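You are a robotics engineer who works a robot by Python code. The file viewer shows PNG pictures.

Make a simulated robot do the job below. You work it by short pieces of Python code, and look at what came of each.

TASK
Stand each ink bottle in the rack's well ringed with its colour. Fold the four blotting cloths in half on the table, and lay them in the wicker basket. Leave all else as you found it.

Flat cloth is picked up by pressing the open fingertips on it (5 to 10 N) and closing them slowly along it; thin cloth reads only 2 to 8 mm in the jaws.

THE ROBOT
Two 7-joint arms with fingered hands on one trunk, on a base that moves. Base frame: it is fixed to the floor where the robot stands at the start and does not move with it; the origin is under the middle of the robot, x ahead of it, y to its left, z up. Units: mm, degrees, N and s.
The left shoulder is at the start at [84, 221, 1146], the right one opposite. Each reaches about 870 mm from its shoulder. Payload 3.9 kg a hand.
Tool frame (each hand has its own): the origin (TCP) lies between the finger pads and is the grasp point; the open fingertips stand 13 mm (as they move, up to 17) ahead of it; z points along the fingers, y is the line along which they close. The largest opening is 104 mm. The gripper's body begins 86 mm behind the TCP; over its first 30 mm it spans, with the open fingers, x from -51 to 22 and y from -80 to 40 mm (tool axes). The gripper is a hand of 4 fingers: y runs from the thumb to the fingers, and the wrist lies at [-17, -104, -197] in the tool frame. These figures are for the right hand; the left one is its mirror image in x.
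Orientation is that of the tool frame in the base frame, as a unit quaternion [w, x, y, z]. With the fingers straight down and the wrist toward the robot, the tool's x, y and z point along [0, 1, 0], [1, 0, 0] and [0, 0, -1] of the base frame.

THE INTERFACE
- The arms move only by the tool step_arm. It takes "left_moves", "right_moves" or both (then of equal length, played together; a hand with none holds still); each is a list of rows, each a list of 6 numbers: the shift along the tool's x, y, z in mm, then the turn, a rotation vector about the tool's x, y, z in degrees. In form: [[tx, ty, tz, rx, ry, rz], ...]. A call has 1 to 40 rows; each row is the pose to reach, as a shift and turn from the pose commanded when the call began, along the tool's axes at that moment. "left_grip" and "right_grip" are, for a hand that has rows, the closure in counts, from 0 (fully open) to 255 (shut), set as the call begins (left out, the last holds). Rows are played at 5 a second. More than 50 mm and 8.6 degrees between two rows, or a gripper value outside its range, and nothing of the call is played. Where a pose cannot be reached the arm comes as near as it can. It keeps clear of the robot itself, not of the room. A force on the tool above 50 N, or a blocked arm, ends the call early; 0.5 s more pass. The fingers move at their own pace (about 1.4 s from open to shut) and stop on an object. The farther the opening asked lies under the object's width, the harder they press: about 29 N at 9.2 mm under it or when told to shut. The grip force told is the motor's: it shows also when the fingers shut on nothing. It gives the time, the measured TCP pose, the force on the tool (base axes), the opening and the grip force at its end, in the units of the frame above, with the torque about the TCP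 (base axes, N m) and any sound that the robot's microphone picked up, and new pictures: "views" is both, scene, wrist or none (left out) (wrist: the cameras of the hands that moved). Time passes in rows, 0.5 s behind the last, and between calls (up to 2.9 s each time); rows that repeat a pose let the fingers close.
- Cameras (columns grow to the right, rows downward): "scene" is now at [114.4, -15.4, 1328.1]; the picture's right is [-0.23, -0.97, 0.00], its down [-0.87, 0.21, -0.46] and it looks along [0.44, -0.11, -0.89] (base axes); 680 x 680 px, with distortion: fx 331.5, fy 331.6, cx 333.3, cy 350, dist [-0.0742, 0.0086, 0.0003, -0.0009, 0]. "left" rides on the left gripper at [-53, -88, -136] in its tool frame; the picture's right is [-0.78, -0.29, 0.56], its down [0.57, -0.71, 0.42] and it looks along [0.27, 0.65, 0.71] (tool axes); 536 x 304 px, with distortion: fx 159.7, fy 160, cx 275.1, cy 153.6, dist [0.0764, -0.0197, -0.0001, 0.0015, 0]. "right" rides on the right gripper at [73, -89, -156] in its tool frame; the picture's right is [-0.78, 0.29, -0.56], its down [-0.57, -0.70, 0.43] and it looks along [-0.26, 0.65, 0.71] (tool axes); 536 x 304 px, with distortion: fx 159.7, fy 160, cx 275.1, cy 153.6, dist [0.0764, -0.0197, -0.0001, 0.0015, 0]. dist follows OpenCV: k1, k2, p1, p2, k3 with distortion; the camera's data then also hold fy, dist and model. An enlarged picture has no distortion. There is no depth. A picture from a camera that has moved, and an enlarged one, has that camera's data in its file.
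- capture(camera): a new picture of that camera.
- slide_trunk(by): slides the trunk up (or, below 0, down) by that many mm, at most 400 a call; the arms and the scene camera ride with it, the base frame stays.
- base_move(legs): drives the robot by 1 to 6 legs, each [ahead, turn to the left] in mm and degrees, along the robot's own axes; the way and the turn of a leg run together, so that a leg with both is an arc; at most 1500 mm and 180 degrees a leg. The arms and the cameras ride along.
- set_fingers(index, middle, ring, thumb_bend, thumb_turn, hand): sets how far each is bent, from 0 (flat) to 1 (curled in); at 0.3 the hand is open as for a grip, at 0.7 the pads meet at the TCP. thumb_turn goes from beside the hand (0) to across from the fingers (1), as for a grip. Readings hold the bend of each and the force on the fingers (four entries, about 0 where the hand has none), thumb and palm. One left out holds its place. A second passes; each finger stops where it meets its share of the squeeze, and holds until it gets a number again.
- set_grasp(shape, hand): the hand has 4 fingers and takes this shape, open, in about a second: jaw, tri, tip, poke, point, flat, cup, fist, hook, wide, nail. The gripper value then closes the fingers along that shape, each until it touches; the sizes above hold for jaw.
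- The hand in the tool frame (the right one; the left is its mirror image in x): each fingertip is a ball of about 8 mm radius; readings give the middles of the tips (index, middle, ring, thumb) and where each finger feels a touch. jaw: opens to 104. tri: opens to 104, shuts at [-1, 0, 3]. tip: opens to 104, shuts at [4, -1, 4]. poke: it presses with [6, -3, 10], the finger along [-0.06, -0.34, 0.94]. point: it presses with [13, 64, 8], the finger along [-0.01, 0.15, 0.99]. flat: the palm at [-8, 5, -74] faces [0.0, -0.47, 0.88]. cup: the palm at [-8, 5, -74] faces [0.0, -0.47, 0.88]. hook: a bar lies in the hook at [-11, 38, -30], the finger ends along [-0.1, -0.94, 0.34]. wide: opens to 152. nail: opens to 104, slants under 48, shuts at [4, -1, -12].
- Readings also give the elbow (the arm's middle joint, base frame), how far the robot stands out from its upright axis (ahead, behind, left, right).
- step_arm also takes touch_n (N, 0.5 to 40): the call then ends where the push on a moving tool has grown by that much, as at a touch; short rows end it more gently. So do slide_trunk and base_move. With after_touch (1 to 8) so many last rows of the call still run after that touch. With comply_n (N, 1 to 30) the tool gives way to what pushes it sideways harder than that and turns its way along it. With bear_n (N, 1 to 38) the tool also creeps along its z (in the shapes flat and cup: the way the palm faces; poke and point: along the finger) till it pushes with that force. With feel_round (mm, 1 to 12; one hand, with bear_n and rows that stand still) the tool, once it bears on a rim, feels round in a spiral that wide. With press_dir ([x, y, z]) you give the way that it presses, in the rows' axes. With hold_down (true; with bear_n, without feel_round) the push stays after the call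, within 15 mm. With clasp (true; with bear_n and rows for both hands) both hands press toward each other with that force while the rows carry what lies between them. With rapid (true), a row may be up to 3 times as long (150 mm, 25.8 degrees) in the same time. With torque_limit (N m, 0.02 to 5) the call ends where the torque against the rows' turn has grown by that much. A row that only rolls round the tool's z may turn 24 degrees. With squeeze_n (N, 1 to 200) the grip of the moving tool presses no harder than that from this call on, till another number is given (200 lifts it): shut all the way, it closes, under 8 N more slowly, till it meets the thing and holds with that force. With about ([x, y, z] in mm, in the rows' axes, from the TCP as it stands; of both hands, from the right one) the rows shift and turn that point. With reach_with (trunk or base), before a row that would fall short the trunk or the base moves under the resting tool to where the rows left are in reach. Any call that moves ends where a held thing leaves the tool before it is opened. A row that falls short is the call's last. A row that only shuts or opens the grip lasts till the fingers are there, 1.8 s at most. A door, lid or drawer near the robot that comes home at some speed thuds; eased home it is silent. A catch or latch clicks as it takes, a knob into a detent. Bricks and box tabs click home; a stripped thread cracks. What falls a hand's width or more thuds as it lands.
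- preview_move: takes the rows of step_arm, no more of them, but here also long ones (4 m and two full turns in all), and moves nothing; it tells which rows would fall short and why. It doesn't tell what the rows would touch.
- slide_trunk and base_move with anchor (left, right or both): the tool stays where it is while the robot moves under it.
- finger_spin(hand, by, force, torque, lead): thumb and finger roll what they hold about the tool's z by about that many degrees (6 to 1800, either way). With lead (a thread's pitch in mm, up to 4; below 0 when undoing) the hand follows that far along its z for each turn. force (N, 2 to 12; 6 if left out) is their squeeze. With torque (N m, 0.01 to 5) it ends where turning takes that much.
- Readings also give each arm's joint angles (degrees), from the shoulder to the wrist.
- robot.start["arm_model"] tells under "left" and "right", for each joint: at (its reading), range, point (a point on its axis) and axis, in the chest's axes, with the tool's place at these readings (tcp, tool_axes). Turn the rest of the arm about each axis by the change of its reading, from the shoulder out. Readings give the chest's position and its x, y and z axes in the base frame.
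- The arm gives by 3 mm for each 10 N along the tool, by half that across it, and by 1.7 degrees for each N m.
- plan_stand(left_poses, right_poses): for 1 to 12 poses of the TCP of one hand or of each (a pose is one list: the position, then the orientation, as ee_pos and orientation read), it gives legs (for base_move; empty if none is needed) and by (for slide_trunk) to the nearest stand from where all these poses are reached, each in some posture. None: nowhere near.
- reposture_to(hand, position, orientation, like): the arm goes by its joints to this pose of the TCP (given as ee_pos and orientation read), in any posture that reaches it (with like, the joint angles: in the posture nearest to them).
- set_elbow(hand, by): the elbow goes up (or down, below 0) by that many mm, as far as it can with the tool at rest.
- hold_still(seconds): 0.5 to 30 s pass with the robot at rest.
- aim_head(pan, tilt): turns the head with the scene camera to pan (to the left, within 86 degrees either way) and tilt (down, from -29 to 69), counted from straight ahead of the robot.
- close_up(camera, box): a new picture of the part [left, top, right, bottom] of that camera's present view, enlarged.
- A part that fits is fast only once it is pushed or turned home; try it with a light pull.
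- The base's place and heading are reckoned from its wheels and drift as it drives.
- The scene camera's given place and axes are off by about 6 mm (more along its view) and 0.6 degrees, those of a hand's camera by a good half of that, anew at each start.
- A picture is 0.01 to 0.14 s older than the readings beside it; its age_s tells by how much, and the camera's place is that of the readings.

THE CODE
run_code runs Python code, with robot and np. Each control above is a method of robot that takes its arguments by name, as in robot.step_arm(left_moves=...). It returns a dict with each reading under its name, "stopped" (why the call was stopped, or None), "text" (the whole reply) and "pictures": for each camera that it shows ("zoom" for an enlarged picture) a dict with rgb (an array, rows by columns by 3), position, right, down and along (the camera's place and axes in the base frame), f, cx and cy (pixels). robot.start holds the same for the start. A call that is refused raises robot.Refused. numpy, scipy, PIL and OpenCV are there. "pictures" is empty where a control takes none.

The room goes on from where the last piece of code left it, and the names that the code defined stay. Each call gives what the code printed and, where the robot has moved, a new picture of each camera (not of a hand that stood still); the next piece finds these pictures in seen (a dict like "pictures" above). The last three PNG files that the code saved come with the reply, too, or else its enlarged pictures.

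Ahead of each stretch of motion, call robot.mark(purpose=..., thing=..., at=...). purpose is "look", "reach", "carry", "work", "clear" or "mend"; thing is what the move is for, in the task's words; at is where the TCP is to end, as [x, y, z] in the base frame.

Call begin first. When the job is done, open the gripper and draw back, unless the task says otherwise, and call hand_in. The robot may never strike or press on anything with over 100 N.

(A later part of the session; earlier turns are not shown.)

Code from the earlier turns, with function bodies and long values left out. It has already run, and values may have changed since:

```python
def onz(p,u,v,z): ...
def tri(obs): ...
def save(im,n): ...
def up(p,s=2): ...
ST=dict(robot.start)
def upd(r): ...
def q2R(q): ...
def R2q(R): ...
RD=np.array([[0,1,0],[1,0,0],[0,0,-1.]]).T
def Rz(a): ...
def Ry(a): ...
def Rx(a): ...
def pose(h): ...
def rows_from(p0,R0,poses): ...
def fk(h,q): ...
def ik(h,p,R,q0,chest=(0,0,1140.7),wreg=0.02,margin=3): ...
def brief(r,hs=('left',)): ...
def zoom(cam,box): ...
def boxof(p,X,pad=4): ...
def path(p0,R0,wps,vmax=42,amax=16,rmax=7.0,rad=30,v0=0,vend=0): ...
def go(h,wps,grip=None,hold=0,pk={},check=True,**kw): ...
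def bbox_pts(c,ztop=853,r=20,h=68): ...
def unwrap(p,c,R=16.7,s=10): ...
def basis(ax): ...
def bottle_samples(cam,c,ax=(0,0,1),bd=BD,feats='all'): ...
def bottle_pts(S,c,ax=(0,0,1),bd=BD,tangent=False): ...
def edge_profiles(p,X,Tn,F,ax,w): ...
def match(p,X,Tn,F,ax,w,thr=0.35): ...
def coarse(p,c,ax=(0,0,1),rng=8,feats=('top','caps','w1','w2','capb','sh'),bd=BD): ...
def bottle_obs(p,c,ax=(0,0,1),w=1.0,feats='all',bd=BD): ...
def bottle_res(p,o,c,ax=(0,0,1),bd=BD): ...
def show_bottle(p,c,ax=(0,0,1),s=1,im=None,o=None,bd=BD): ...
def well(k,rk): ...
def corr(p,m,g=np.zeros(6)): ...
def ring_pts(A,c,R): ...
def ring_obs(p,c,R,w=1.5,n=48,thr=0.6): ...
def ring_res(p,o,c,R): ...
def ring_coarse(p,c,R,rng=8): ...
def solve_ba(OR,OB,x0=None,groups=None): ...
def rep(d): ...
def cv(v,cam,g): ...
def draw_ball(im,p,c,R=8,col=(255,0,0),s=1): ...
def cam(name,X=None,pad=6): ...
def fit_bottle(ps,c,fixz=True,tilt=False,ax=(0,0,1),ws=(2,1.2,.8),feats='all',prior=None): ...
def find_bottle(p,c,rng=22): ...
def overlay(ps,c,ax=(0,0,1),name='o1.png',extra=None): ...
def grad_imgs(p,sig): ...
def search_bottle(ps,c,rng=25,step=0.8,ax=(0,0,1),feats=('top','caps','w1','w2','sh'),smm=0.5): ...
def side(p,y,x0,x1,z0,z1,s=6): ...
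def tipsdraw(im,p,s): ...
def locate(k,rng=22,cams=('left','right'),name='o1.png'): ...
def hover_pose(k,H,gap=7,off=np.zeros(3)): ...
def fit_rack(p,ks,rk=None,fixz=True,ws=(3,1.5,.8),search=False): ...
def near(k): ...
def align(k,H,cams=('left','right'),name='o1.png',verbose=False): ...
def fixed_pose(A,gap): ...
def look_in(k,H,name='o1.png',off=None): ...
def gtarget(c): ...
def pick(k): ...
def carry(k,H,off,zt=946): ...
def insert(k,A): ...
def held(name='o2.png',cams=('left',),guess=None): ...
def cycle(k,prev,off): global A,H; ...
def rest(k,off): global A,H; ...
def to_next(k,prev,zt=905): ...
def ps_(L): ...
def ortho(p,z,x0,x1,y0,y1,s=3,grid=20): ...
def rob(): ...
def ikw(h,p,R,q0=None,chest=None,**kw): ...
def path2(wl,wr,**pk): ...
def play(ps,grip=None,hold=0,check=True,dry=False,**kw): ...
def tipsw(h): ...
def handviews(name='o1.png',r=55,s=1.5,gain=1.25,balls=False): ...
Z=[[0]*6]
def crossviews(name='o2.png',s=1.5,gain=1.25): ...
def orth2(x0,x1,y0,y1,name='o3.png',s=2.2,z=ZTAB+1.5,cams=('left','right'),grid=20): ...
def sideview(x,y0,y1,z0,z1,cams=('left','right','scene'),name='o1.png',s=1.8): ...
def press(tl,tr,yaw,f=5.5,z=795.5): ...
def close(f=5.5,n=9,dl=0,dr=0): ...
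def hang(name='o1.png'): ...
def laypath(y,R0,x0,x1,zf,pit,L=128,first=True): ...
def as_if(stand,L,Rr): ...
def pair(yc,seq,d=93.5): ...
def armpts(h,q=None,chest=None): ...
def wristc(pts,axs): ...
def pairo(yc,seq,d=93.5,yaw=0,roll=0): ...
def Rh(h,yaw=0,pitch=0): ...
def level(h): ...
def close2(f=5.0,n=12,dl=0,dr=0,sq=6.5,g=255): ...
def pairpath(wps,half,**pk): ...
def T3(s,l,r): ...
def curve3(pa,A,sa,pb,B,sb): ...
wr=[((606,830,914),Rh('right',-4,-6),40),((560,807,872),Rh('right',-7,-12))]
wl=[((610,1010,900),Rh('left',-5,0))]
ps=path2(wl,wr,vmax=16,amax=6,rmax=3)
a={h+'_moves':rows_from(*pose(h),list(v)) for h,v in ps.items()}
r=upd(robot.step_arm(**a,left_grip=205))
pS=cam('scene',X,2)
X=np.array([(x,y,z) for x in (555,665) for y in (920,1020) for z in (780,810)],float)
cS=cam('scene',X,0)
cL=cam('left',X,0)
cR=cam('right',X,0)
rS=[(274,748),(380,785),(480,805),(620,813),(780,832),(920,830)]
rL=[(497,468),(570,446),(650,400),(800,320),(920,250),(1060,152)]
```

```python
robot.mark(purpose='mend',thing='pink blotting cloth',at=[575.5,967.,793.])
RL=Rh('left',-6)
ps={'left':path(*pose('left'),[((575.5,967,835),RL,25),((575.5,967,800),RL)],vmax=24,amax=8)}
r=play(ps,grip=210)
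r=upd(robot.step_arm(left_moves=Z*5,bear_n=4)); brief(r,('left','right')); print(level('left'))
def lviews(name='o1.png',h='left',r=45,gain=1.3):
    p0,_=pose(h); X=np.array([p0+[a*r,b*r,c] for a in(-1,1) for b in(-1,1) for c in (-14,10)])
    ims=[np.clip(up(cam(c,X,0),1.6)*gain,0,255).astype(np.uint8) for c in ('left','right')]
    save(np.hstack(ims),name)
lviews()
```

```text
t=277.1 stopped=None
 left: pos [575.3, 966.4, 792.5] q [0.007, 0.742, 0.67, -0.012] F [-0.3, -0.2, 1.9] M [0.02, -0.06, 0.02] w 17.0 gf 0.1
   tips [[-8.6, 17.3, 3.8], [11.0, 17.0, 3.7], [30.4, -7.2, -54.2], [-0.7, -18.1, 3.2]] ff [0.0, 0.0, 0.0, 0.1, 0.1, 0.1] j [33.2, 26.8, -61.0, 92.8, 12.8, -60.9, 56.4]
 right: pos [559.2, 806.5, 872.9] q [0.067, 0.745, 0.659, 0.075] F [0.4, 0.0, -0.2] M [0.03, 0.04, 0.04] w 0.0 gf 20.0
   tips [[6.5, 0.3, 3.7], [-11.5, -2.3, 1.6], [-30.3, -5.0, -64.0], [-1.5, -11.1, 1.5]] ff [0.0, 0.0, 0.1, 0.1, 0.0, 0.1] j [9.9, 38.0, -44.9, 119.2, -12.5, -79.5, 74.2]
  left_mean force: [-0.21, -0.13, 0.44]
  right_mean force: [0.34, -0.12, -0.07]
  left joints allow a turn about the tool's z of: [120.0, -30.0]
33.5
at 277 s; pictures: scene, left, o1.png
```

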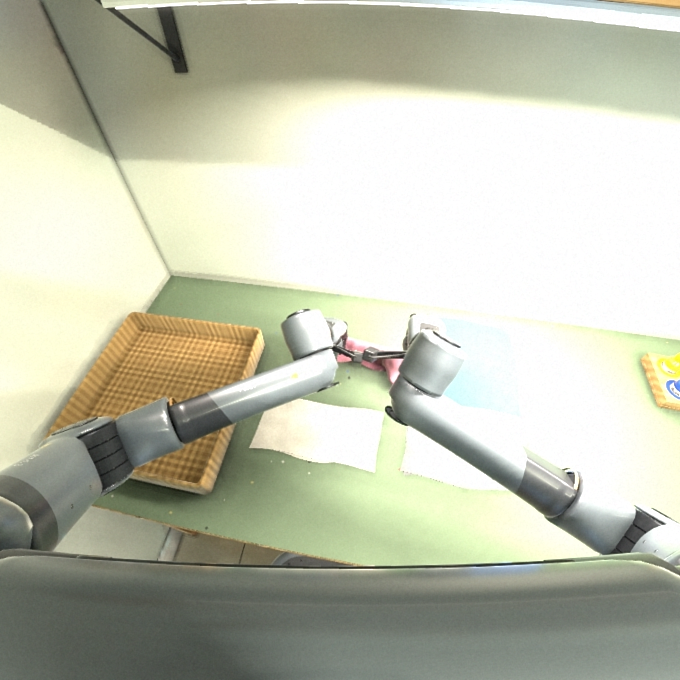

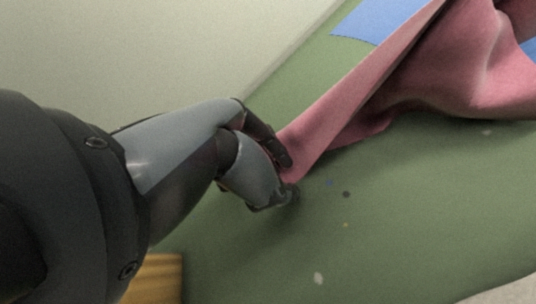

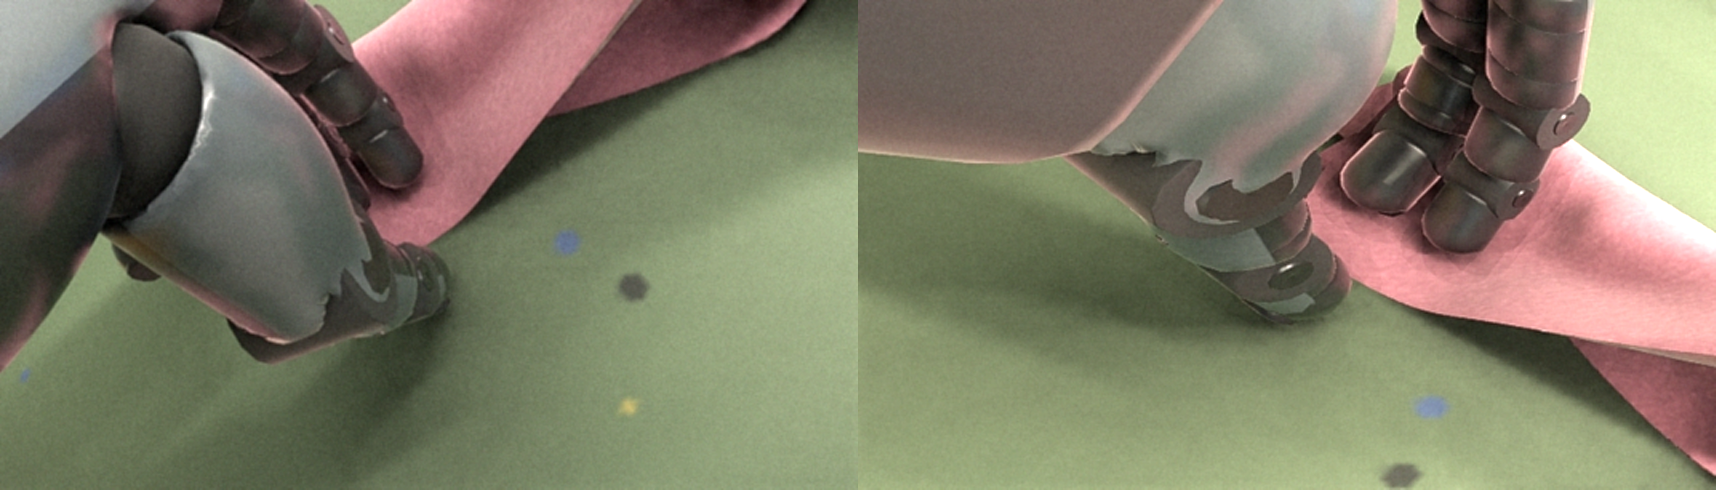

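```python
p0,R0=pose('left')
r=upd(robot.step_arm(left_moves=rows_from(p0,R0,[(p0,Ry(-2)@R0)]*3),bear_n=4)); print(level('left'),ST['left_ft_force'],ST['left_ee_pos'])
r=upd(robot.step_arm(left_moves=Z*8,bear_n=4,left_grip=255,squeeze_n=20)); brief(r,('left',)); print(level('left'))
lviews()
```

```text
-8.4 [-1.0, 0.2, 4.5] [574.9, 966.2, 792.1]
t=280.7 stopped=None
 left: pos [574.9, 966.8, 791.2] q [0.017, 0.743, 0.669, 0.003] F [-0.9, -0.3, 4.0] M [0.0, -0.04, 0.01] w 0.0 gf 19.6
   tips [[-7.3, 3.3, 4.6], [11.1, 2.0, 2.7], [29.9, -4.9, -64.8], [1.4, -3.2, 2.1]] ff [0.1, 0.0, 0.1, 0.1, 0.0, 0.1] j [32.1, 26.9, -61.4, 93.1, 9.5, -59.7, 57.6]
  left_mean force: [-0.52, -0.53, 3.49]
  right_mean force: [0.2, -0.06, -0.15]
  left joints allow a turn about the tool's z of: [120.0, -30.0]
12.7
at 281 s; pictures: scene, left, o1.png
```

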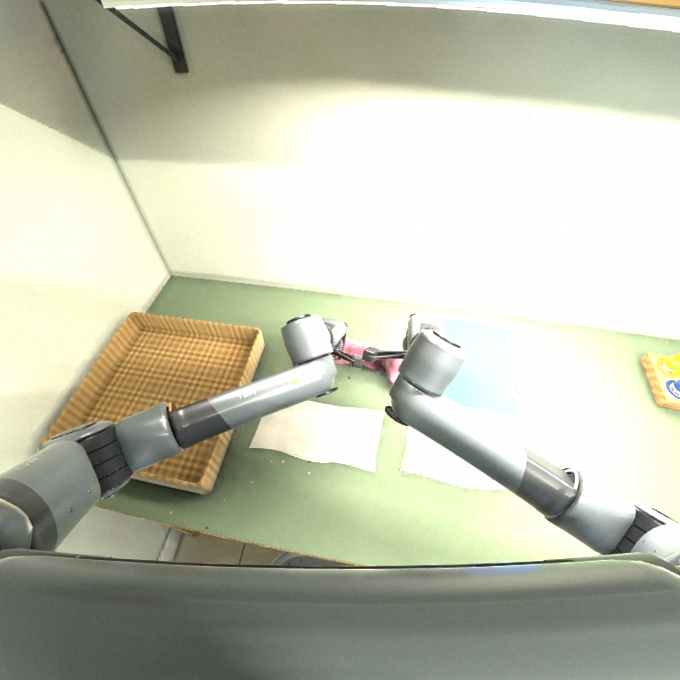

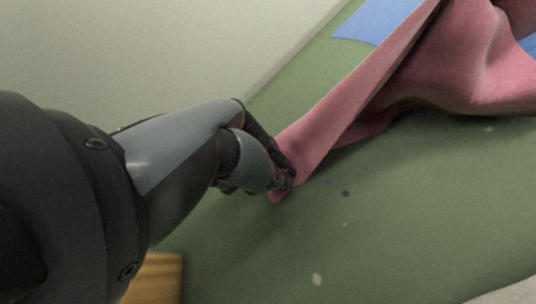

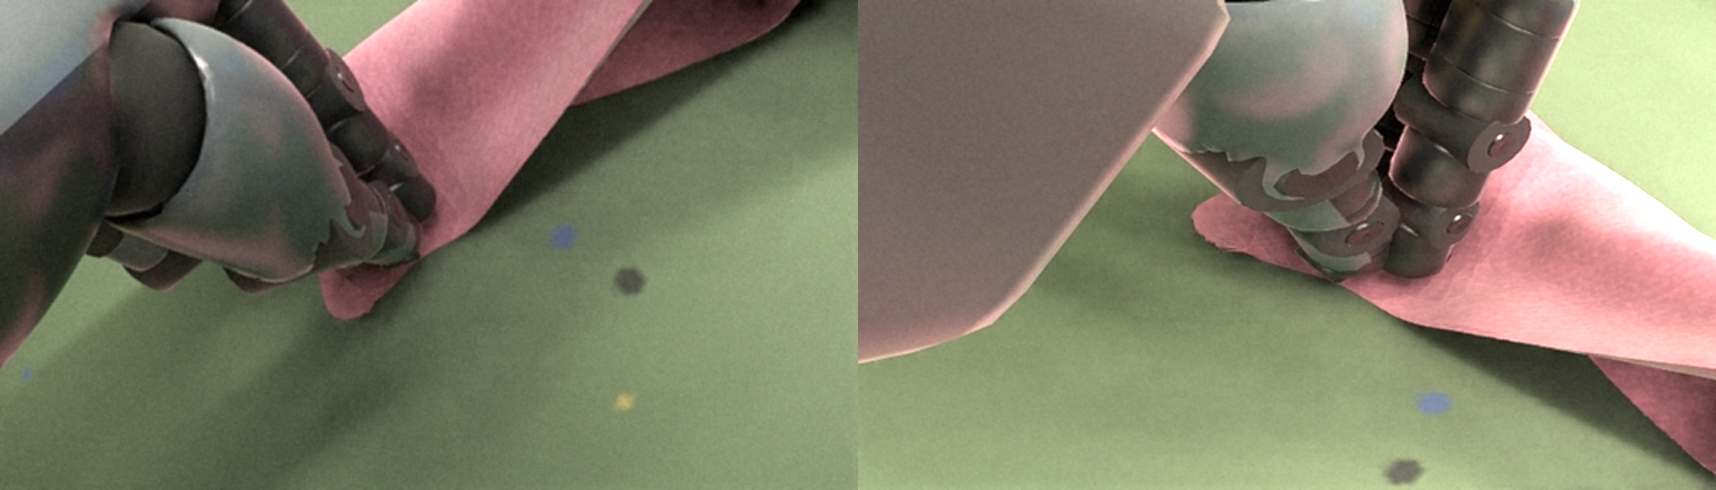

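```python
robot.mark(purpose='mend',thing='pink blotting cloth',at=[575.,969.,825.])
ps={'left':path(*pose('left'),[((575,969,825),Rh('left',-6))],vmax=8,amax=4)}
r=play(ps); brief(r,('left',))
lviews(r=55)
```

```text
t=282.6 stopped=None
 left: pos [575.5, 968.8, 823.5] q [0.006, 0.742, 0.67, -0.013] F [-0.3, 0.2, -0.1] M [-0.02, -0.04, -0.01] w 0.0 gf 20.5
   tips [[-6.3, 4.6, 3.9], [11.0, 2.9, 2.6], [29.5, -6.7, -57.1], [0.6, -4.5, 3.6]] ff [0.0, 0.0, 0.0, 0.0, 0.1, 0.1] j [34.1, 28.1, -58.8, 97.3, 15.3, -65.2, 55.0]
  left joints allow a turn about the tool's z of: [130.0, -10.0]
at 283 s; pictures: scene, left, o1.png
```

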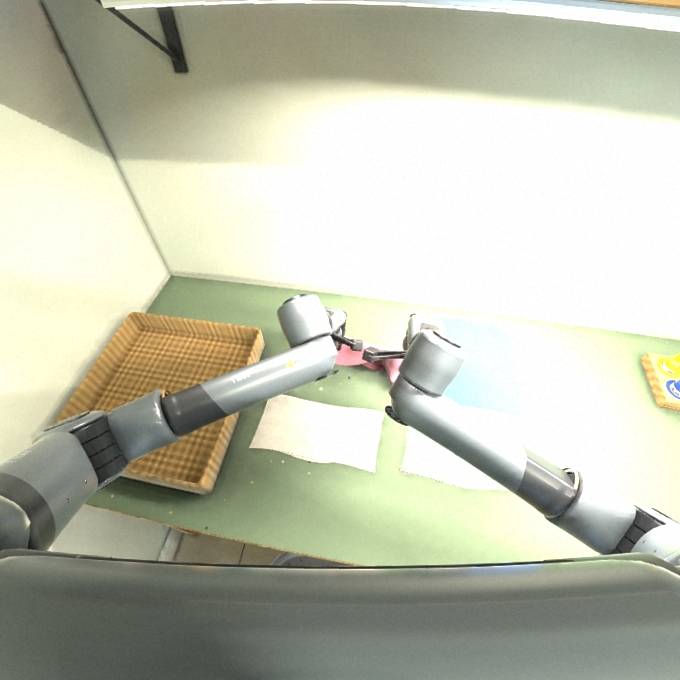

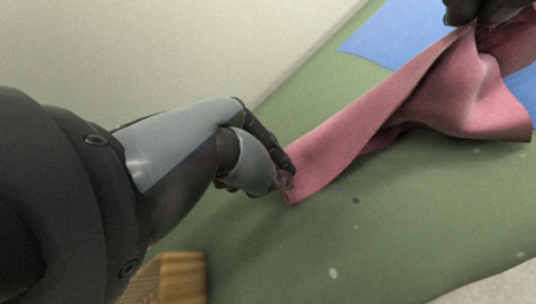

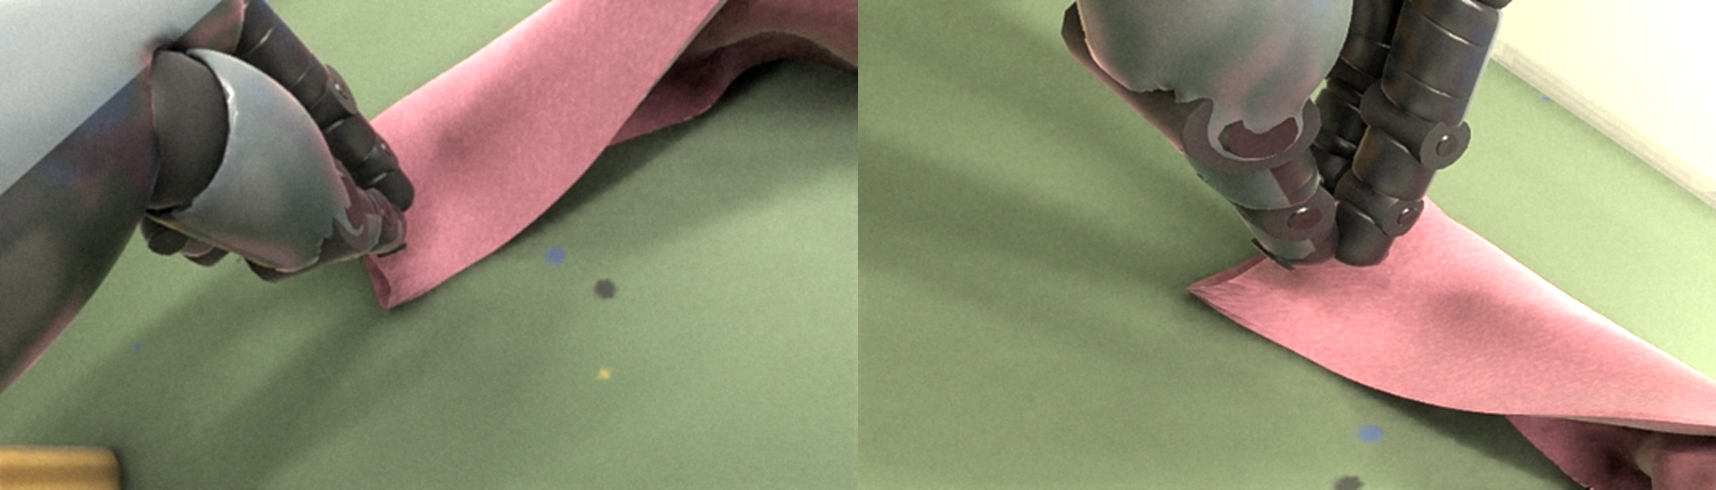

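```python
robot.mark(purpose='mend',thing='pink blotting cloth',at=[540.,962.,828.])
RLs=Rz(-4)@Rx(-12)@Ry(-35)@RD
print(RLs.round(2))
wl=[((540,962,828),RLs)]
wr=[((560,818,903),Rh('right',-6,-10))]
ps=path2(wl,wr,vmax=16,amax=6,rmax=6)
print(len(ps['left']),play(ps,dry=True))
```

```text
[[ 0.07  0.83  0.56]
 [ 0.98  0.06 -0.21]
 [-0.21  0.56 -0.8 ]]
9 every row is in reach
left fingertips at the last pose, as now bent (base frame): [[546.0, 954.0, 828.0], [544.0, 972.0, 824.0], [504.0, 1003.0, 866.0], [538.0, 962.0, 823.0]]
right fingertips at the last pose, as now bent (base frame): [[561.0, 825.0, 900.0], [557.0, 807.0, 900.0], [541.0, 788.0, 965.0], [549.0, 818.0, 899.0]]
at 283 s; pictures: scene
```

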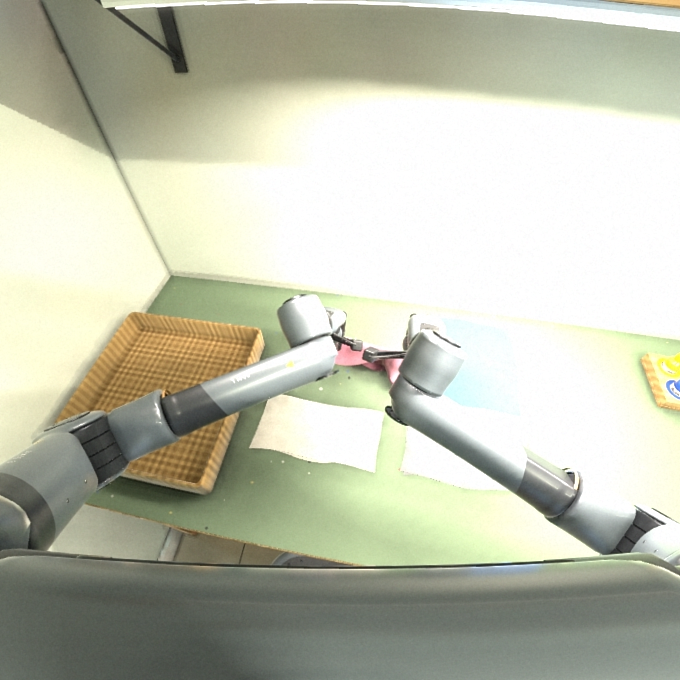

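```python
a={h+'_moves':rows_from(*pose(h),list(v)) for h,v in ps.items()}
r=upd(robot.step_arm(**a,left_grip=180)); brief(r,('left','right')); print(ST['left_elbow'])
X=np.array([(x,y,z) for x in (535,665) for y in (890,1020) for z in (780,840)],float)
cS=cam('scene',X,0); cL=cam('left',X,0); cR=cam('right',X,0)
save(np.clip(up(cS,1.5).astype(float)**2/255,0,255).astype(np.uint8),'o1.png'); save(np.clip(up(cL,2)*1.4,0,255).astype(np.uint8),'o2.png'); save(np.clip(up(cR,2)*1.3,0,255).astype(np.uint8),'o3.png')
print(cS['position'],cL['position'],cR['position'])
```

```text
t=287.6 stopped=None
 left: pos [539.5, 962.0, 827.6] q [0.286, 0.674, 0.668, 0.133] F [-0.2, -0.1, -0.4] M [-0.02, -0.06, 0.02] w 27.3 gf 0.0
   tips [[-9.1, 22.8, 3.5], [10.8, 23.1, 3.9], [29.8, -6.9, -53.5], [-0.6, -23.9, 2.6]] ff [0.1, 0.0, 0.0, 0.0, 0.0, 0.0] j [4.4, 26.0, -51.3, 97.1, -54.3, -33.2, 94.6]
 right: pos [559.7, 817.7, 903.1] q [0.054, 0.739, 0.668, 0.067] F [0.3, -0.5, 0.0] M [0.06, 0.03, 0.06] w 0.0 gf 19.9
   tips [[6.5, 0.3, 3.7], [-11.5, -2.3, 1.6], [-30.3, -5.0, -64.0], [-1.5, -11.1, 1.5]] ff [0.0, 0.1, 0.0, 0.0, 0.0, 0.0] j [13.4, 37.5, -43.7, 122.3, -7.3, -84.7, 71.1]
  left joints allow a turn about the tool's z of: [210.0, -60.0]
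  right joints allow a turn about the tool's z of: [60.0, -270.0]
[71.0, 1218.0, 955.1]
[ 140.5   892.8  1417.44] [384.19 927.2  900.06] [ 456.74  887.44 1003.48]
at 288 s; pictures: scene, right, left, o1.png, o2.png, o3.png
```

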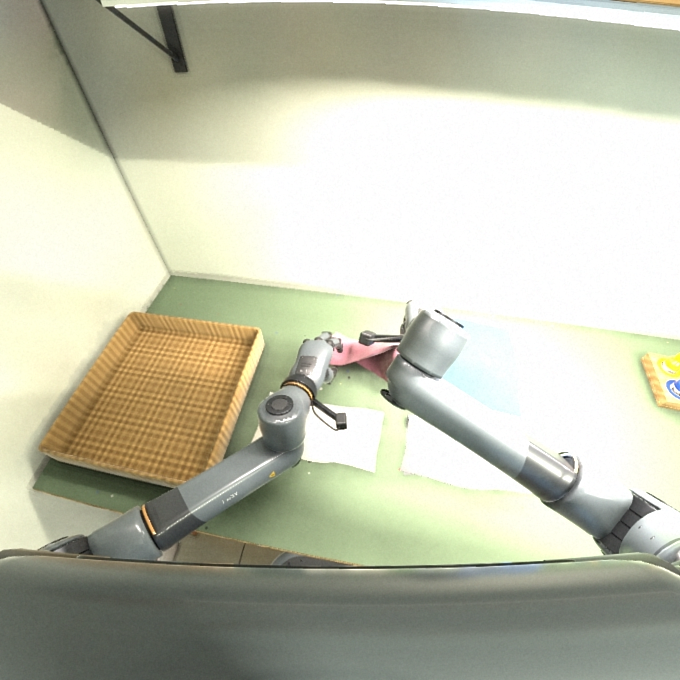

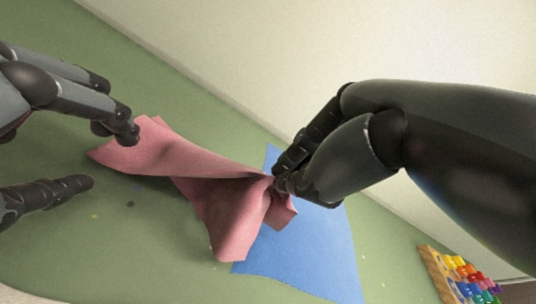

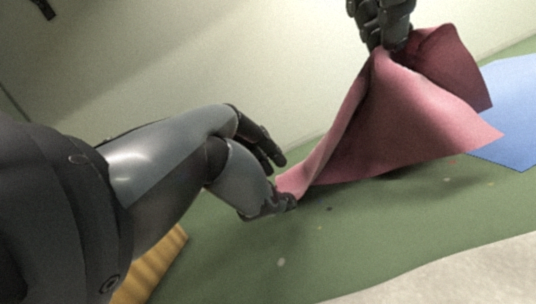

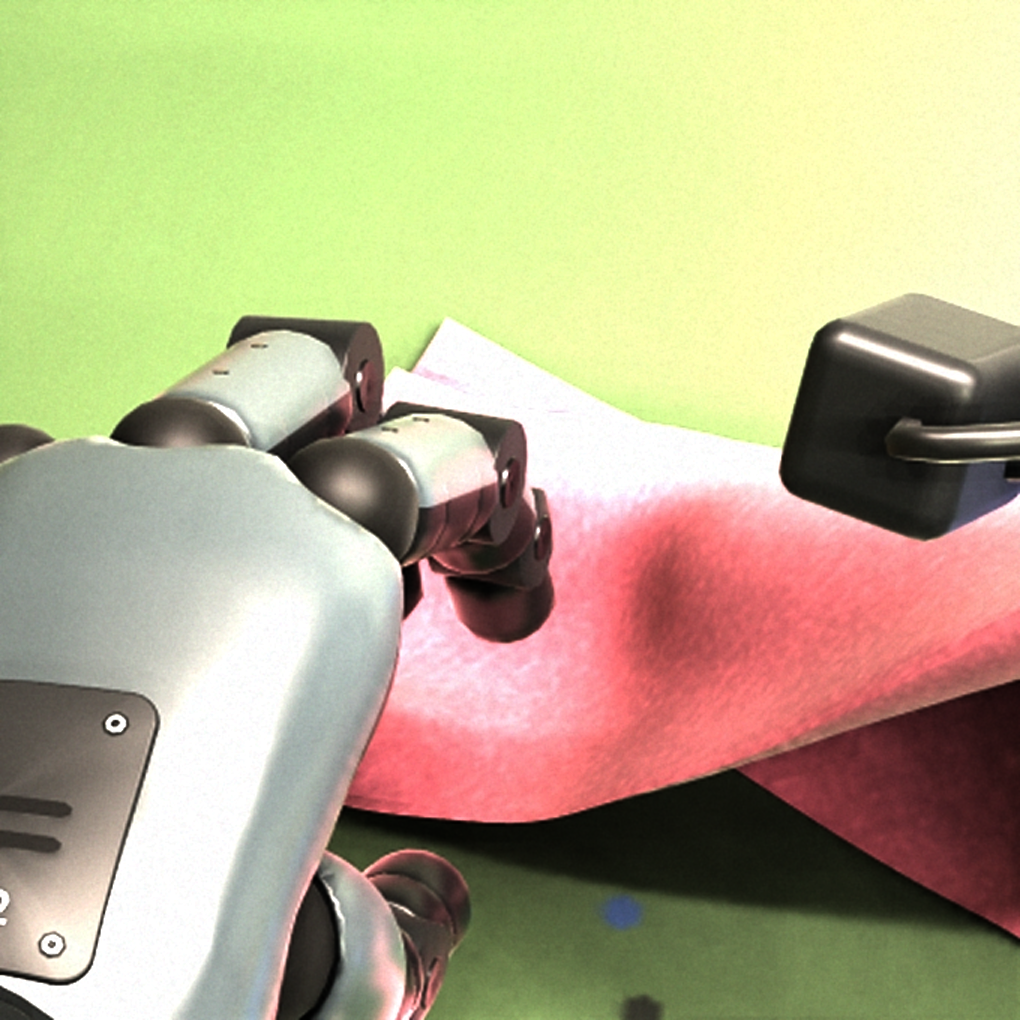

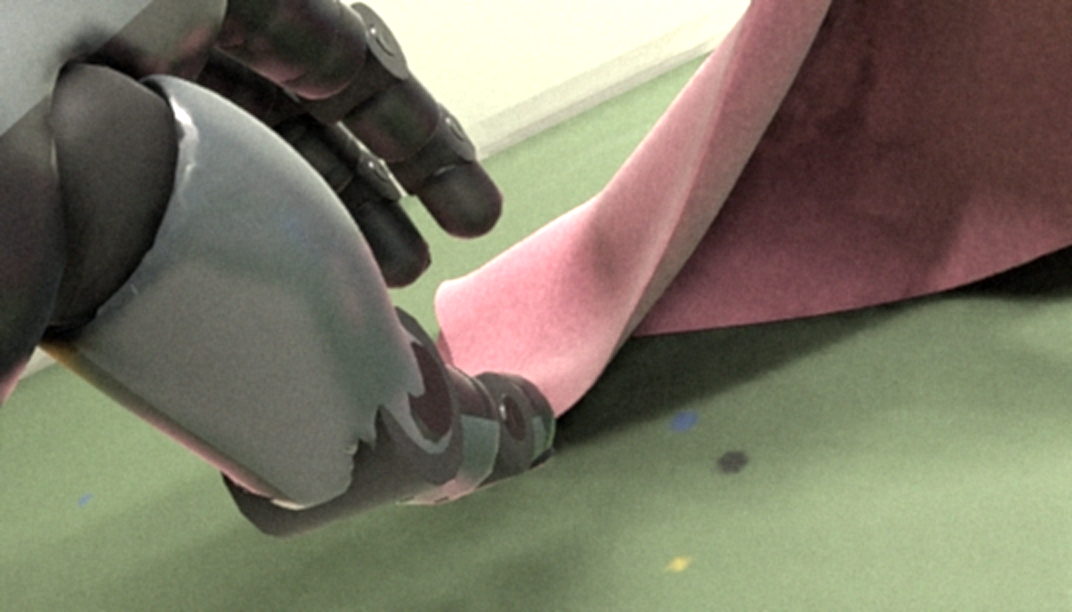

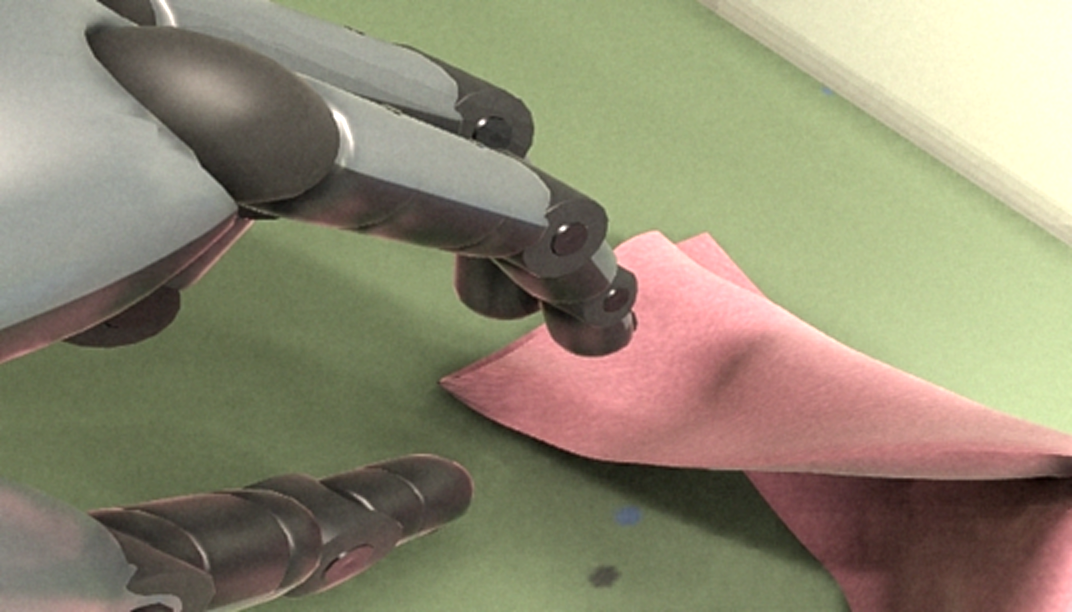

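```python
rS=[(350,806),(430,818),(520,822),(590,808),(660,790),(735,770),(850,730)]
rR=[(440,382),(490,420),(540,441),(585,457),(660,466),(745,471),(850,478),(1000,478)]
rL=[(556,416),(585,394),(610,362),(632,333),(680,265),(750,150),(828,0)]
curve3(cS,rS,1.5,cR,rR,2); print(); curve3(cS,rS,1.5,cL,rL,2); print(); curve3(cL,rL,2,cR,rR,2)
print('K',onz(cR,220,191,783))
for u,v in [(640,335),(780,322),(900,298)]: print('edge',onz(cL,u/2,v/2,782))
for u,v in [(745,473),(790,530),(840,600)]: print('edge',onz(cR,u/2,v/2,782))
print(tipsw('left'))
```

```text
(350, 806) [555.1 975.1 786.4] [0.0, 0.0]
(430, 818) [552.7 962.4 789.8] [0.0, 0.0]
(520, 822) [550.5 948.4 795.5] [0.0, 0.0]
(590, 808) [546.  937.5 808.7] [0.0, 0.0]
(660, 790) [547.  927.5 814.4] [0.0, 0.0]
(735, 770) [550.7 917.1 816.8] [0.0, 0.0]
(850, 730) [547.1 901.2 835.9] [0.0, 0.0]

(350, 806) [556.2 966.5 786.6] [8.7, 8.7]
(430, 818) [554.2 960.  788.3] [2.6, 2.6]
(520, 822) [552.8 948.7 792. ] [0.0, 0.0]
(590, 808) [552.8 938.2 798.4] [0.0, 0.0]
(660, 790) [553.8 928.1 804.3] [0.0, 0.0]
(735, 770) [554.3 917.3 811.5] [0.0, 0.0]
(850, 730) [556.5 901.4 822.5] [0.0, 0.0]

(556, 416) [553.  957.2 789.4] [0.0, 0.0]
(585, 394) [552.  949.1 792.3] [0.0, 0.0]
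(610, 362) [550.7 941.1 797.8] [0.0, 0.0]
(632, 333) [551.  934.3 801.9] [0.0, 0.0]
(680, 265) [553.2 919.3 810.7] [0.0, 0.0]
(750, 150) [553.7 897.6 827.3] [0.0, 0.0]
(828, 0) [552.6 874.4 848.7] [0.0, 0.0]
K [560.23 986.94 783.  ]
edge [582.17 933.96 782.  ]
edge [563.95 904.16 782.  ]
edge [555.05 880.94 782.  ]
edge [572.06 912.34 782.  ]
edge [560.59 891.49 782.  ]
edge [546.1 867.7 782. ]
[[559.6  953.66 839.48]
 [561.51 973.03 835.3 ]
 [521.21 959.53 812.18]]
at 288 s; pictures: none, as the robot has not moved
```

```python
robot.mark(purpose='mend',thing='pink blotting cloth',at=[569.,946.,805.])
ps={'left':path(*pose('left'),[((548,941,805.5),RLs,10),((569,946,805.5),RLs)],vmax=5,amax=3)}
print(len(ps['left']))
r=play(ps,touch_n=3); brief(r,('left',)); print(tipsw('left'))
def lv2(r=45,h='left'):
    p0,_=pose(h); X=np.array([p0+[a*r,b*r,c] for a in(-1,1) for b in(-1,1) for c in (-22,20)])
    cS=cam('scene',X,0); cL=cam('left',X,0); cR=cam('right',X,0)
    save(np.clip(up(cS,1.2).astype(float)**2/255,0,255).astype(np.uint8),'o1.png')
    save(np.hstack([np.clip(up(cL,1.7)*1.4,0,255).astype(np.uint8),np.clip(up(cR,1.7)*1.3,0,255).astype(np.uint8)]),'o2.png')
    return cS,cL,cR
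cS,cL,cR=lv2()
```

```text
12
t=290.5 stopped=None
 left: pos [569.0, 945.9, 805.4] q [0.289, 0.673, 0.668, 0.13] F [-0.1, -0.1, 0.1] M [0.01, 0.01, 0.03] w 27.3 gf 0.0
   tips [[-9.1, 22.8, 3.5], [10.8, 23.1, 3.9], [29.8, -6.9, -53.5], [-0.6, -23.9, 2.6]] ff [0.0, 0.1, 0.0, 0.0, 0.0, 0.0] j [8.1, 20.1, -50.3, 86.5, -59.3, -29.7, 99.8]
  left joints allow a turn about the tool's z of: [220.0, -50.0]
[[589.09 937.64 817.36]
 [591.02 956.97 813.01]
 [550.71 943.32 790.  ]]
at 290 s; pictures: scene, left, o1.png, o2.png
```

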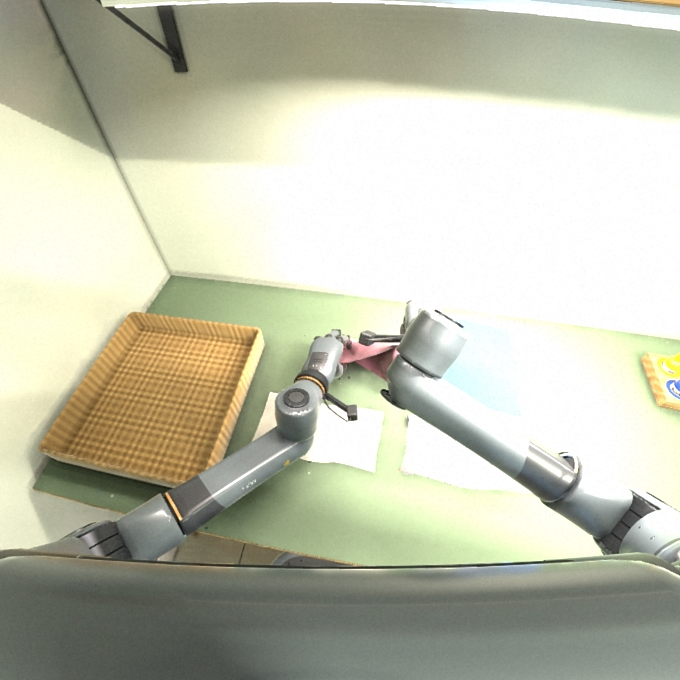

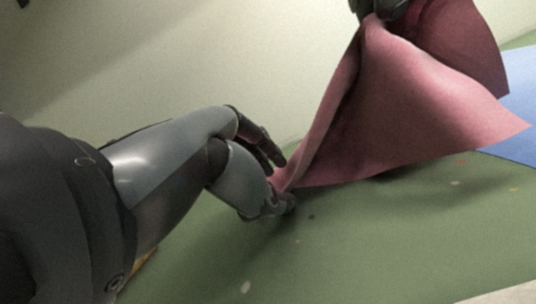

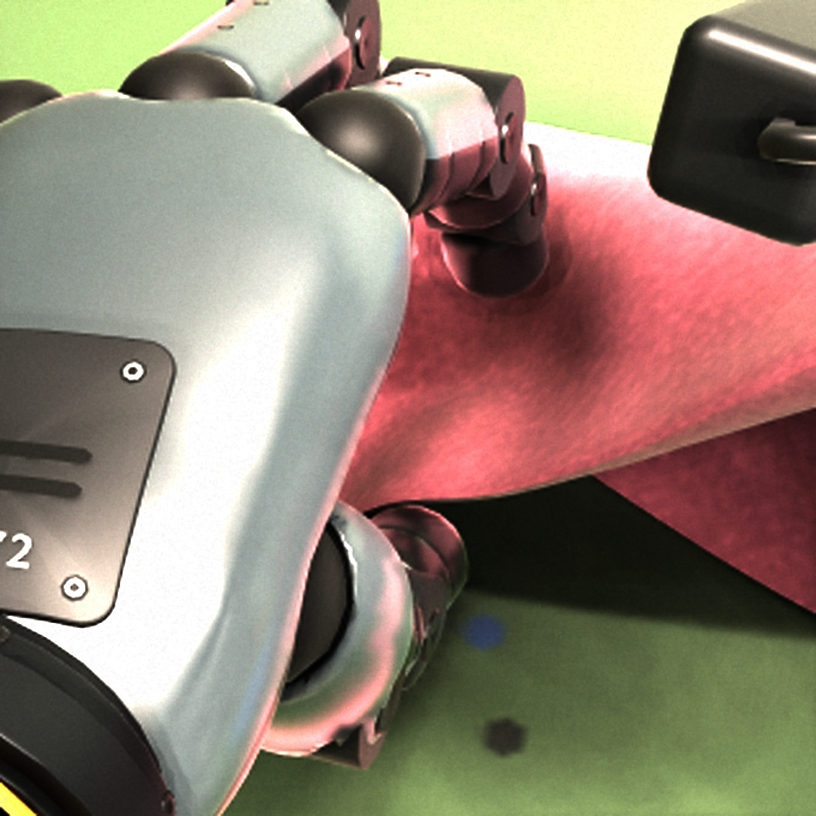

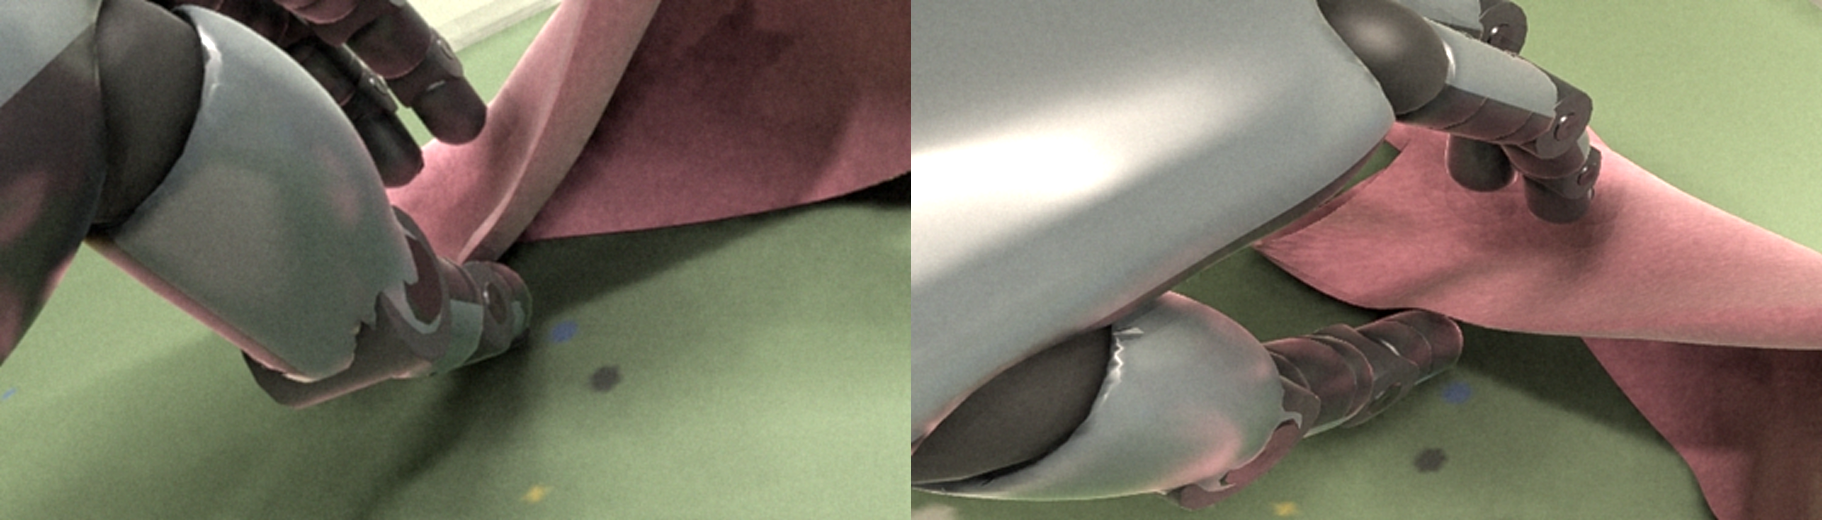

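```python
robot.mark(purpose='mend',thing='pink blotting cloth',at=[556.,822.,928.])
ps=path2([((569,944,804),RLs)],[((554,822,928),Rh('right',-6,-8))],vmax=8,amax=4)
r=play(ps); brief(r,('left','right')); print(tipsw('left'))
cS,cL,cR=lv2()
```

```text
t=291.9 stopped=None
 left: pos [569.5, 944.1, 804.7] q [0.286, 0.671, 0.671, 0.134] F [-0.3, 0.3, 0.9] M [0.02, 0.04, 0.0] w 27.6 gf 0.1
   tips [[-9.1, 22.8, 3.5], [10.8, 23.1, 3.9], [29.8, -6.9, -53.5], [-0.6, -23.9, 2.6]] ff [0.1, 0.0, 0.1, 0.1, 0.8, 0.0] j [8.2, 19.4, -50.5, 86.2, -59.2, -30.7, 99.1]
 right: pos [554.5, 822.5, 927.5] q [0.042, 0.74, 0.669, 0.055] F [0.4, -0.1, -0.1] M [0.01, 0.04, 0.02] w 0.0 gf 20.0
   tips [[6.5, 0.3, 3.7], [-11.5, -2.3, 1.6], [-30.3, -5.0, -64.0], [-1.5, -11.1, 1.5]] ff [0.0, 0.0, 0.0, 0.0, 0.1, 0.0] j [15.6, 36.2, -41.8, 125.0, -3.5, -90.3, 68.6]
  left_touch: [None, None, None, [7.2, -25.8, 12.1]]
  left joints allow a turn about the tool's z of: [260.0, -50.0]
  right joints allow a turn about the tool's z of: [50.0, -270.0]
[[589.67 935.95 816.6 ]
 [591.41 955.33 812.39]
 [551.24 941.46 789.27]]
at 292 s; pictures: scene, right, o1.png, o2.png
```

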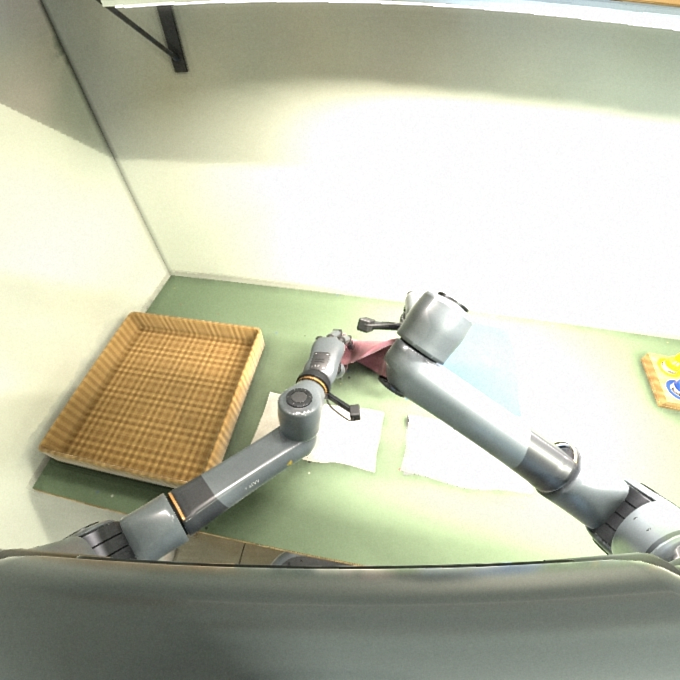

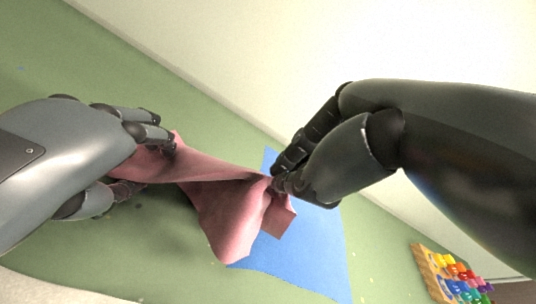

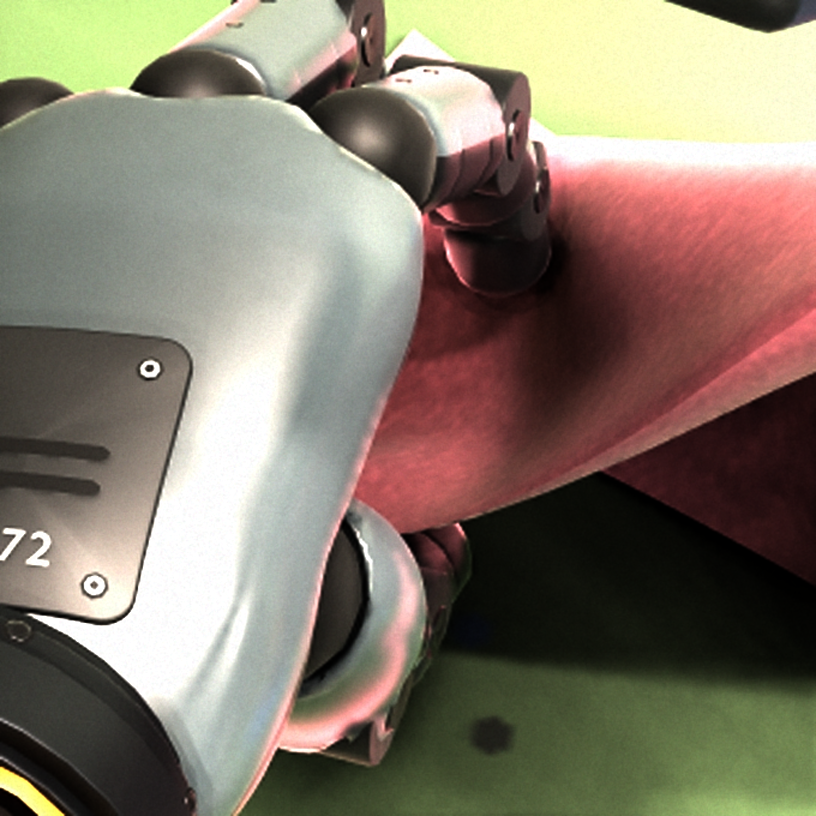

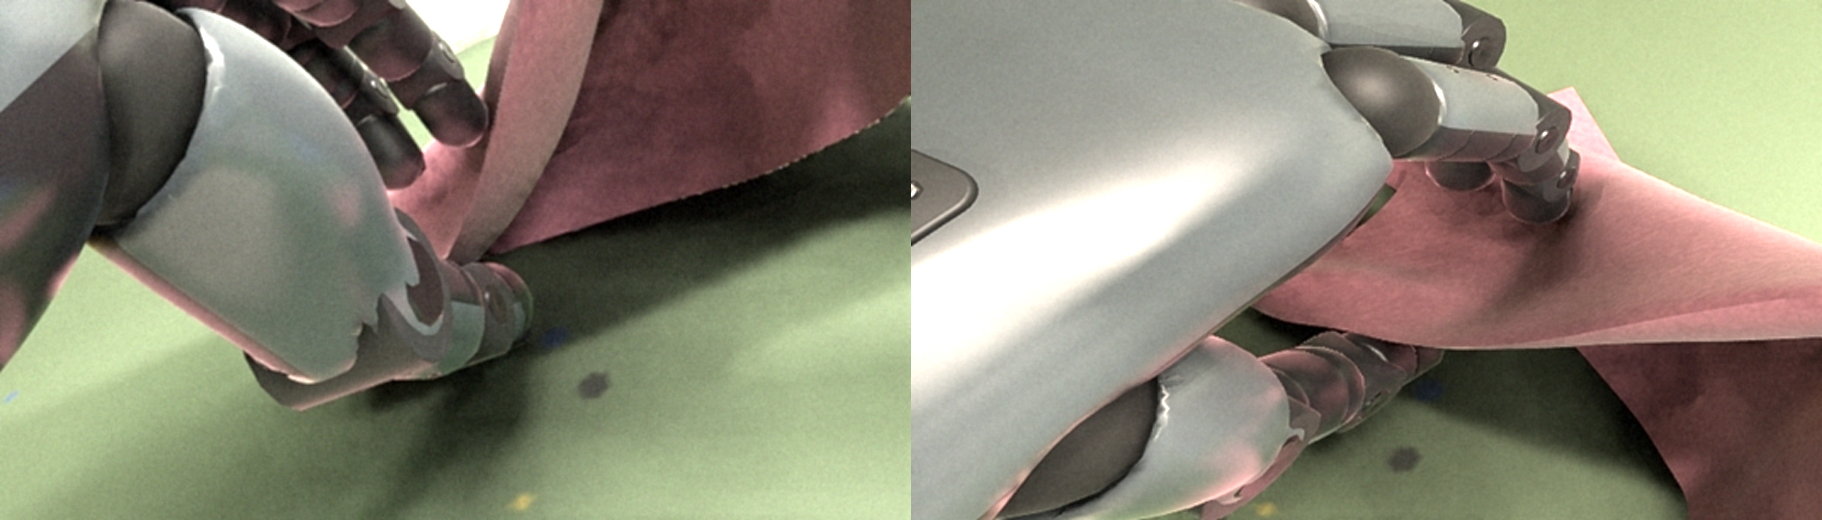

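```python
ps={'left':path(*pose('left'),[((560,946,812),RLs)],vmax=6,amax=4)}
r=play(ps)
r=upd(robot.step_arm(left_moves=Z*4,left_grip=255,squeeze_n=20)); brief(r,('left',)); print(tipsw('left'))
cS,cL,cR=lv2()
```

```text
t=295.2 stopped=None
 left: pos [560.0, 945.9, 811.7] q [0.286, 0.67, 0.673, 0.129] F [0.0, -0.2, 0.0] M [0.01, -0.01, 0.02] w 0.0 gf 20.1
   tips [[-6.8, 5.2, 4.6], [11.2, 5.3, 3.5], [30.4, -7.6, -58.2], [1.2, -8.6, 3.9]] ff [0.0, 0.0, 0.0, 0.0, 0.1, 0.0] j [7.5, 21.6, -51.7, 89.7, -56.6, -32.3, 97.8]
  left_mean force: [-0.02, -0.06, 0.03]
  right_mean force: [0.29, -0.38, -0.1]
  left joints allow a turn about the tool's z of: [260.0, -50.0]
[[566.45 938.66 812.34]
 [567.02 956.46 809.46]
 [555.13 945.66 803.53]]
at 295 s; pictures: scene, left, o1.png, o2.png
```

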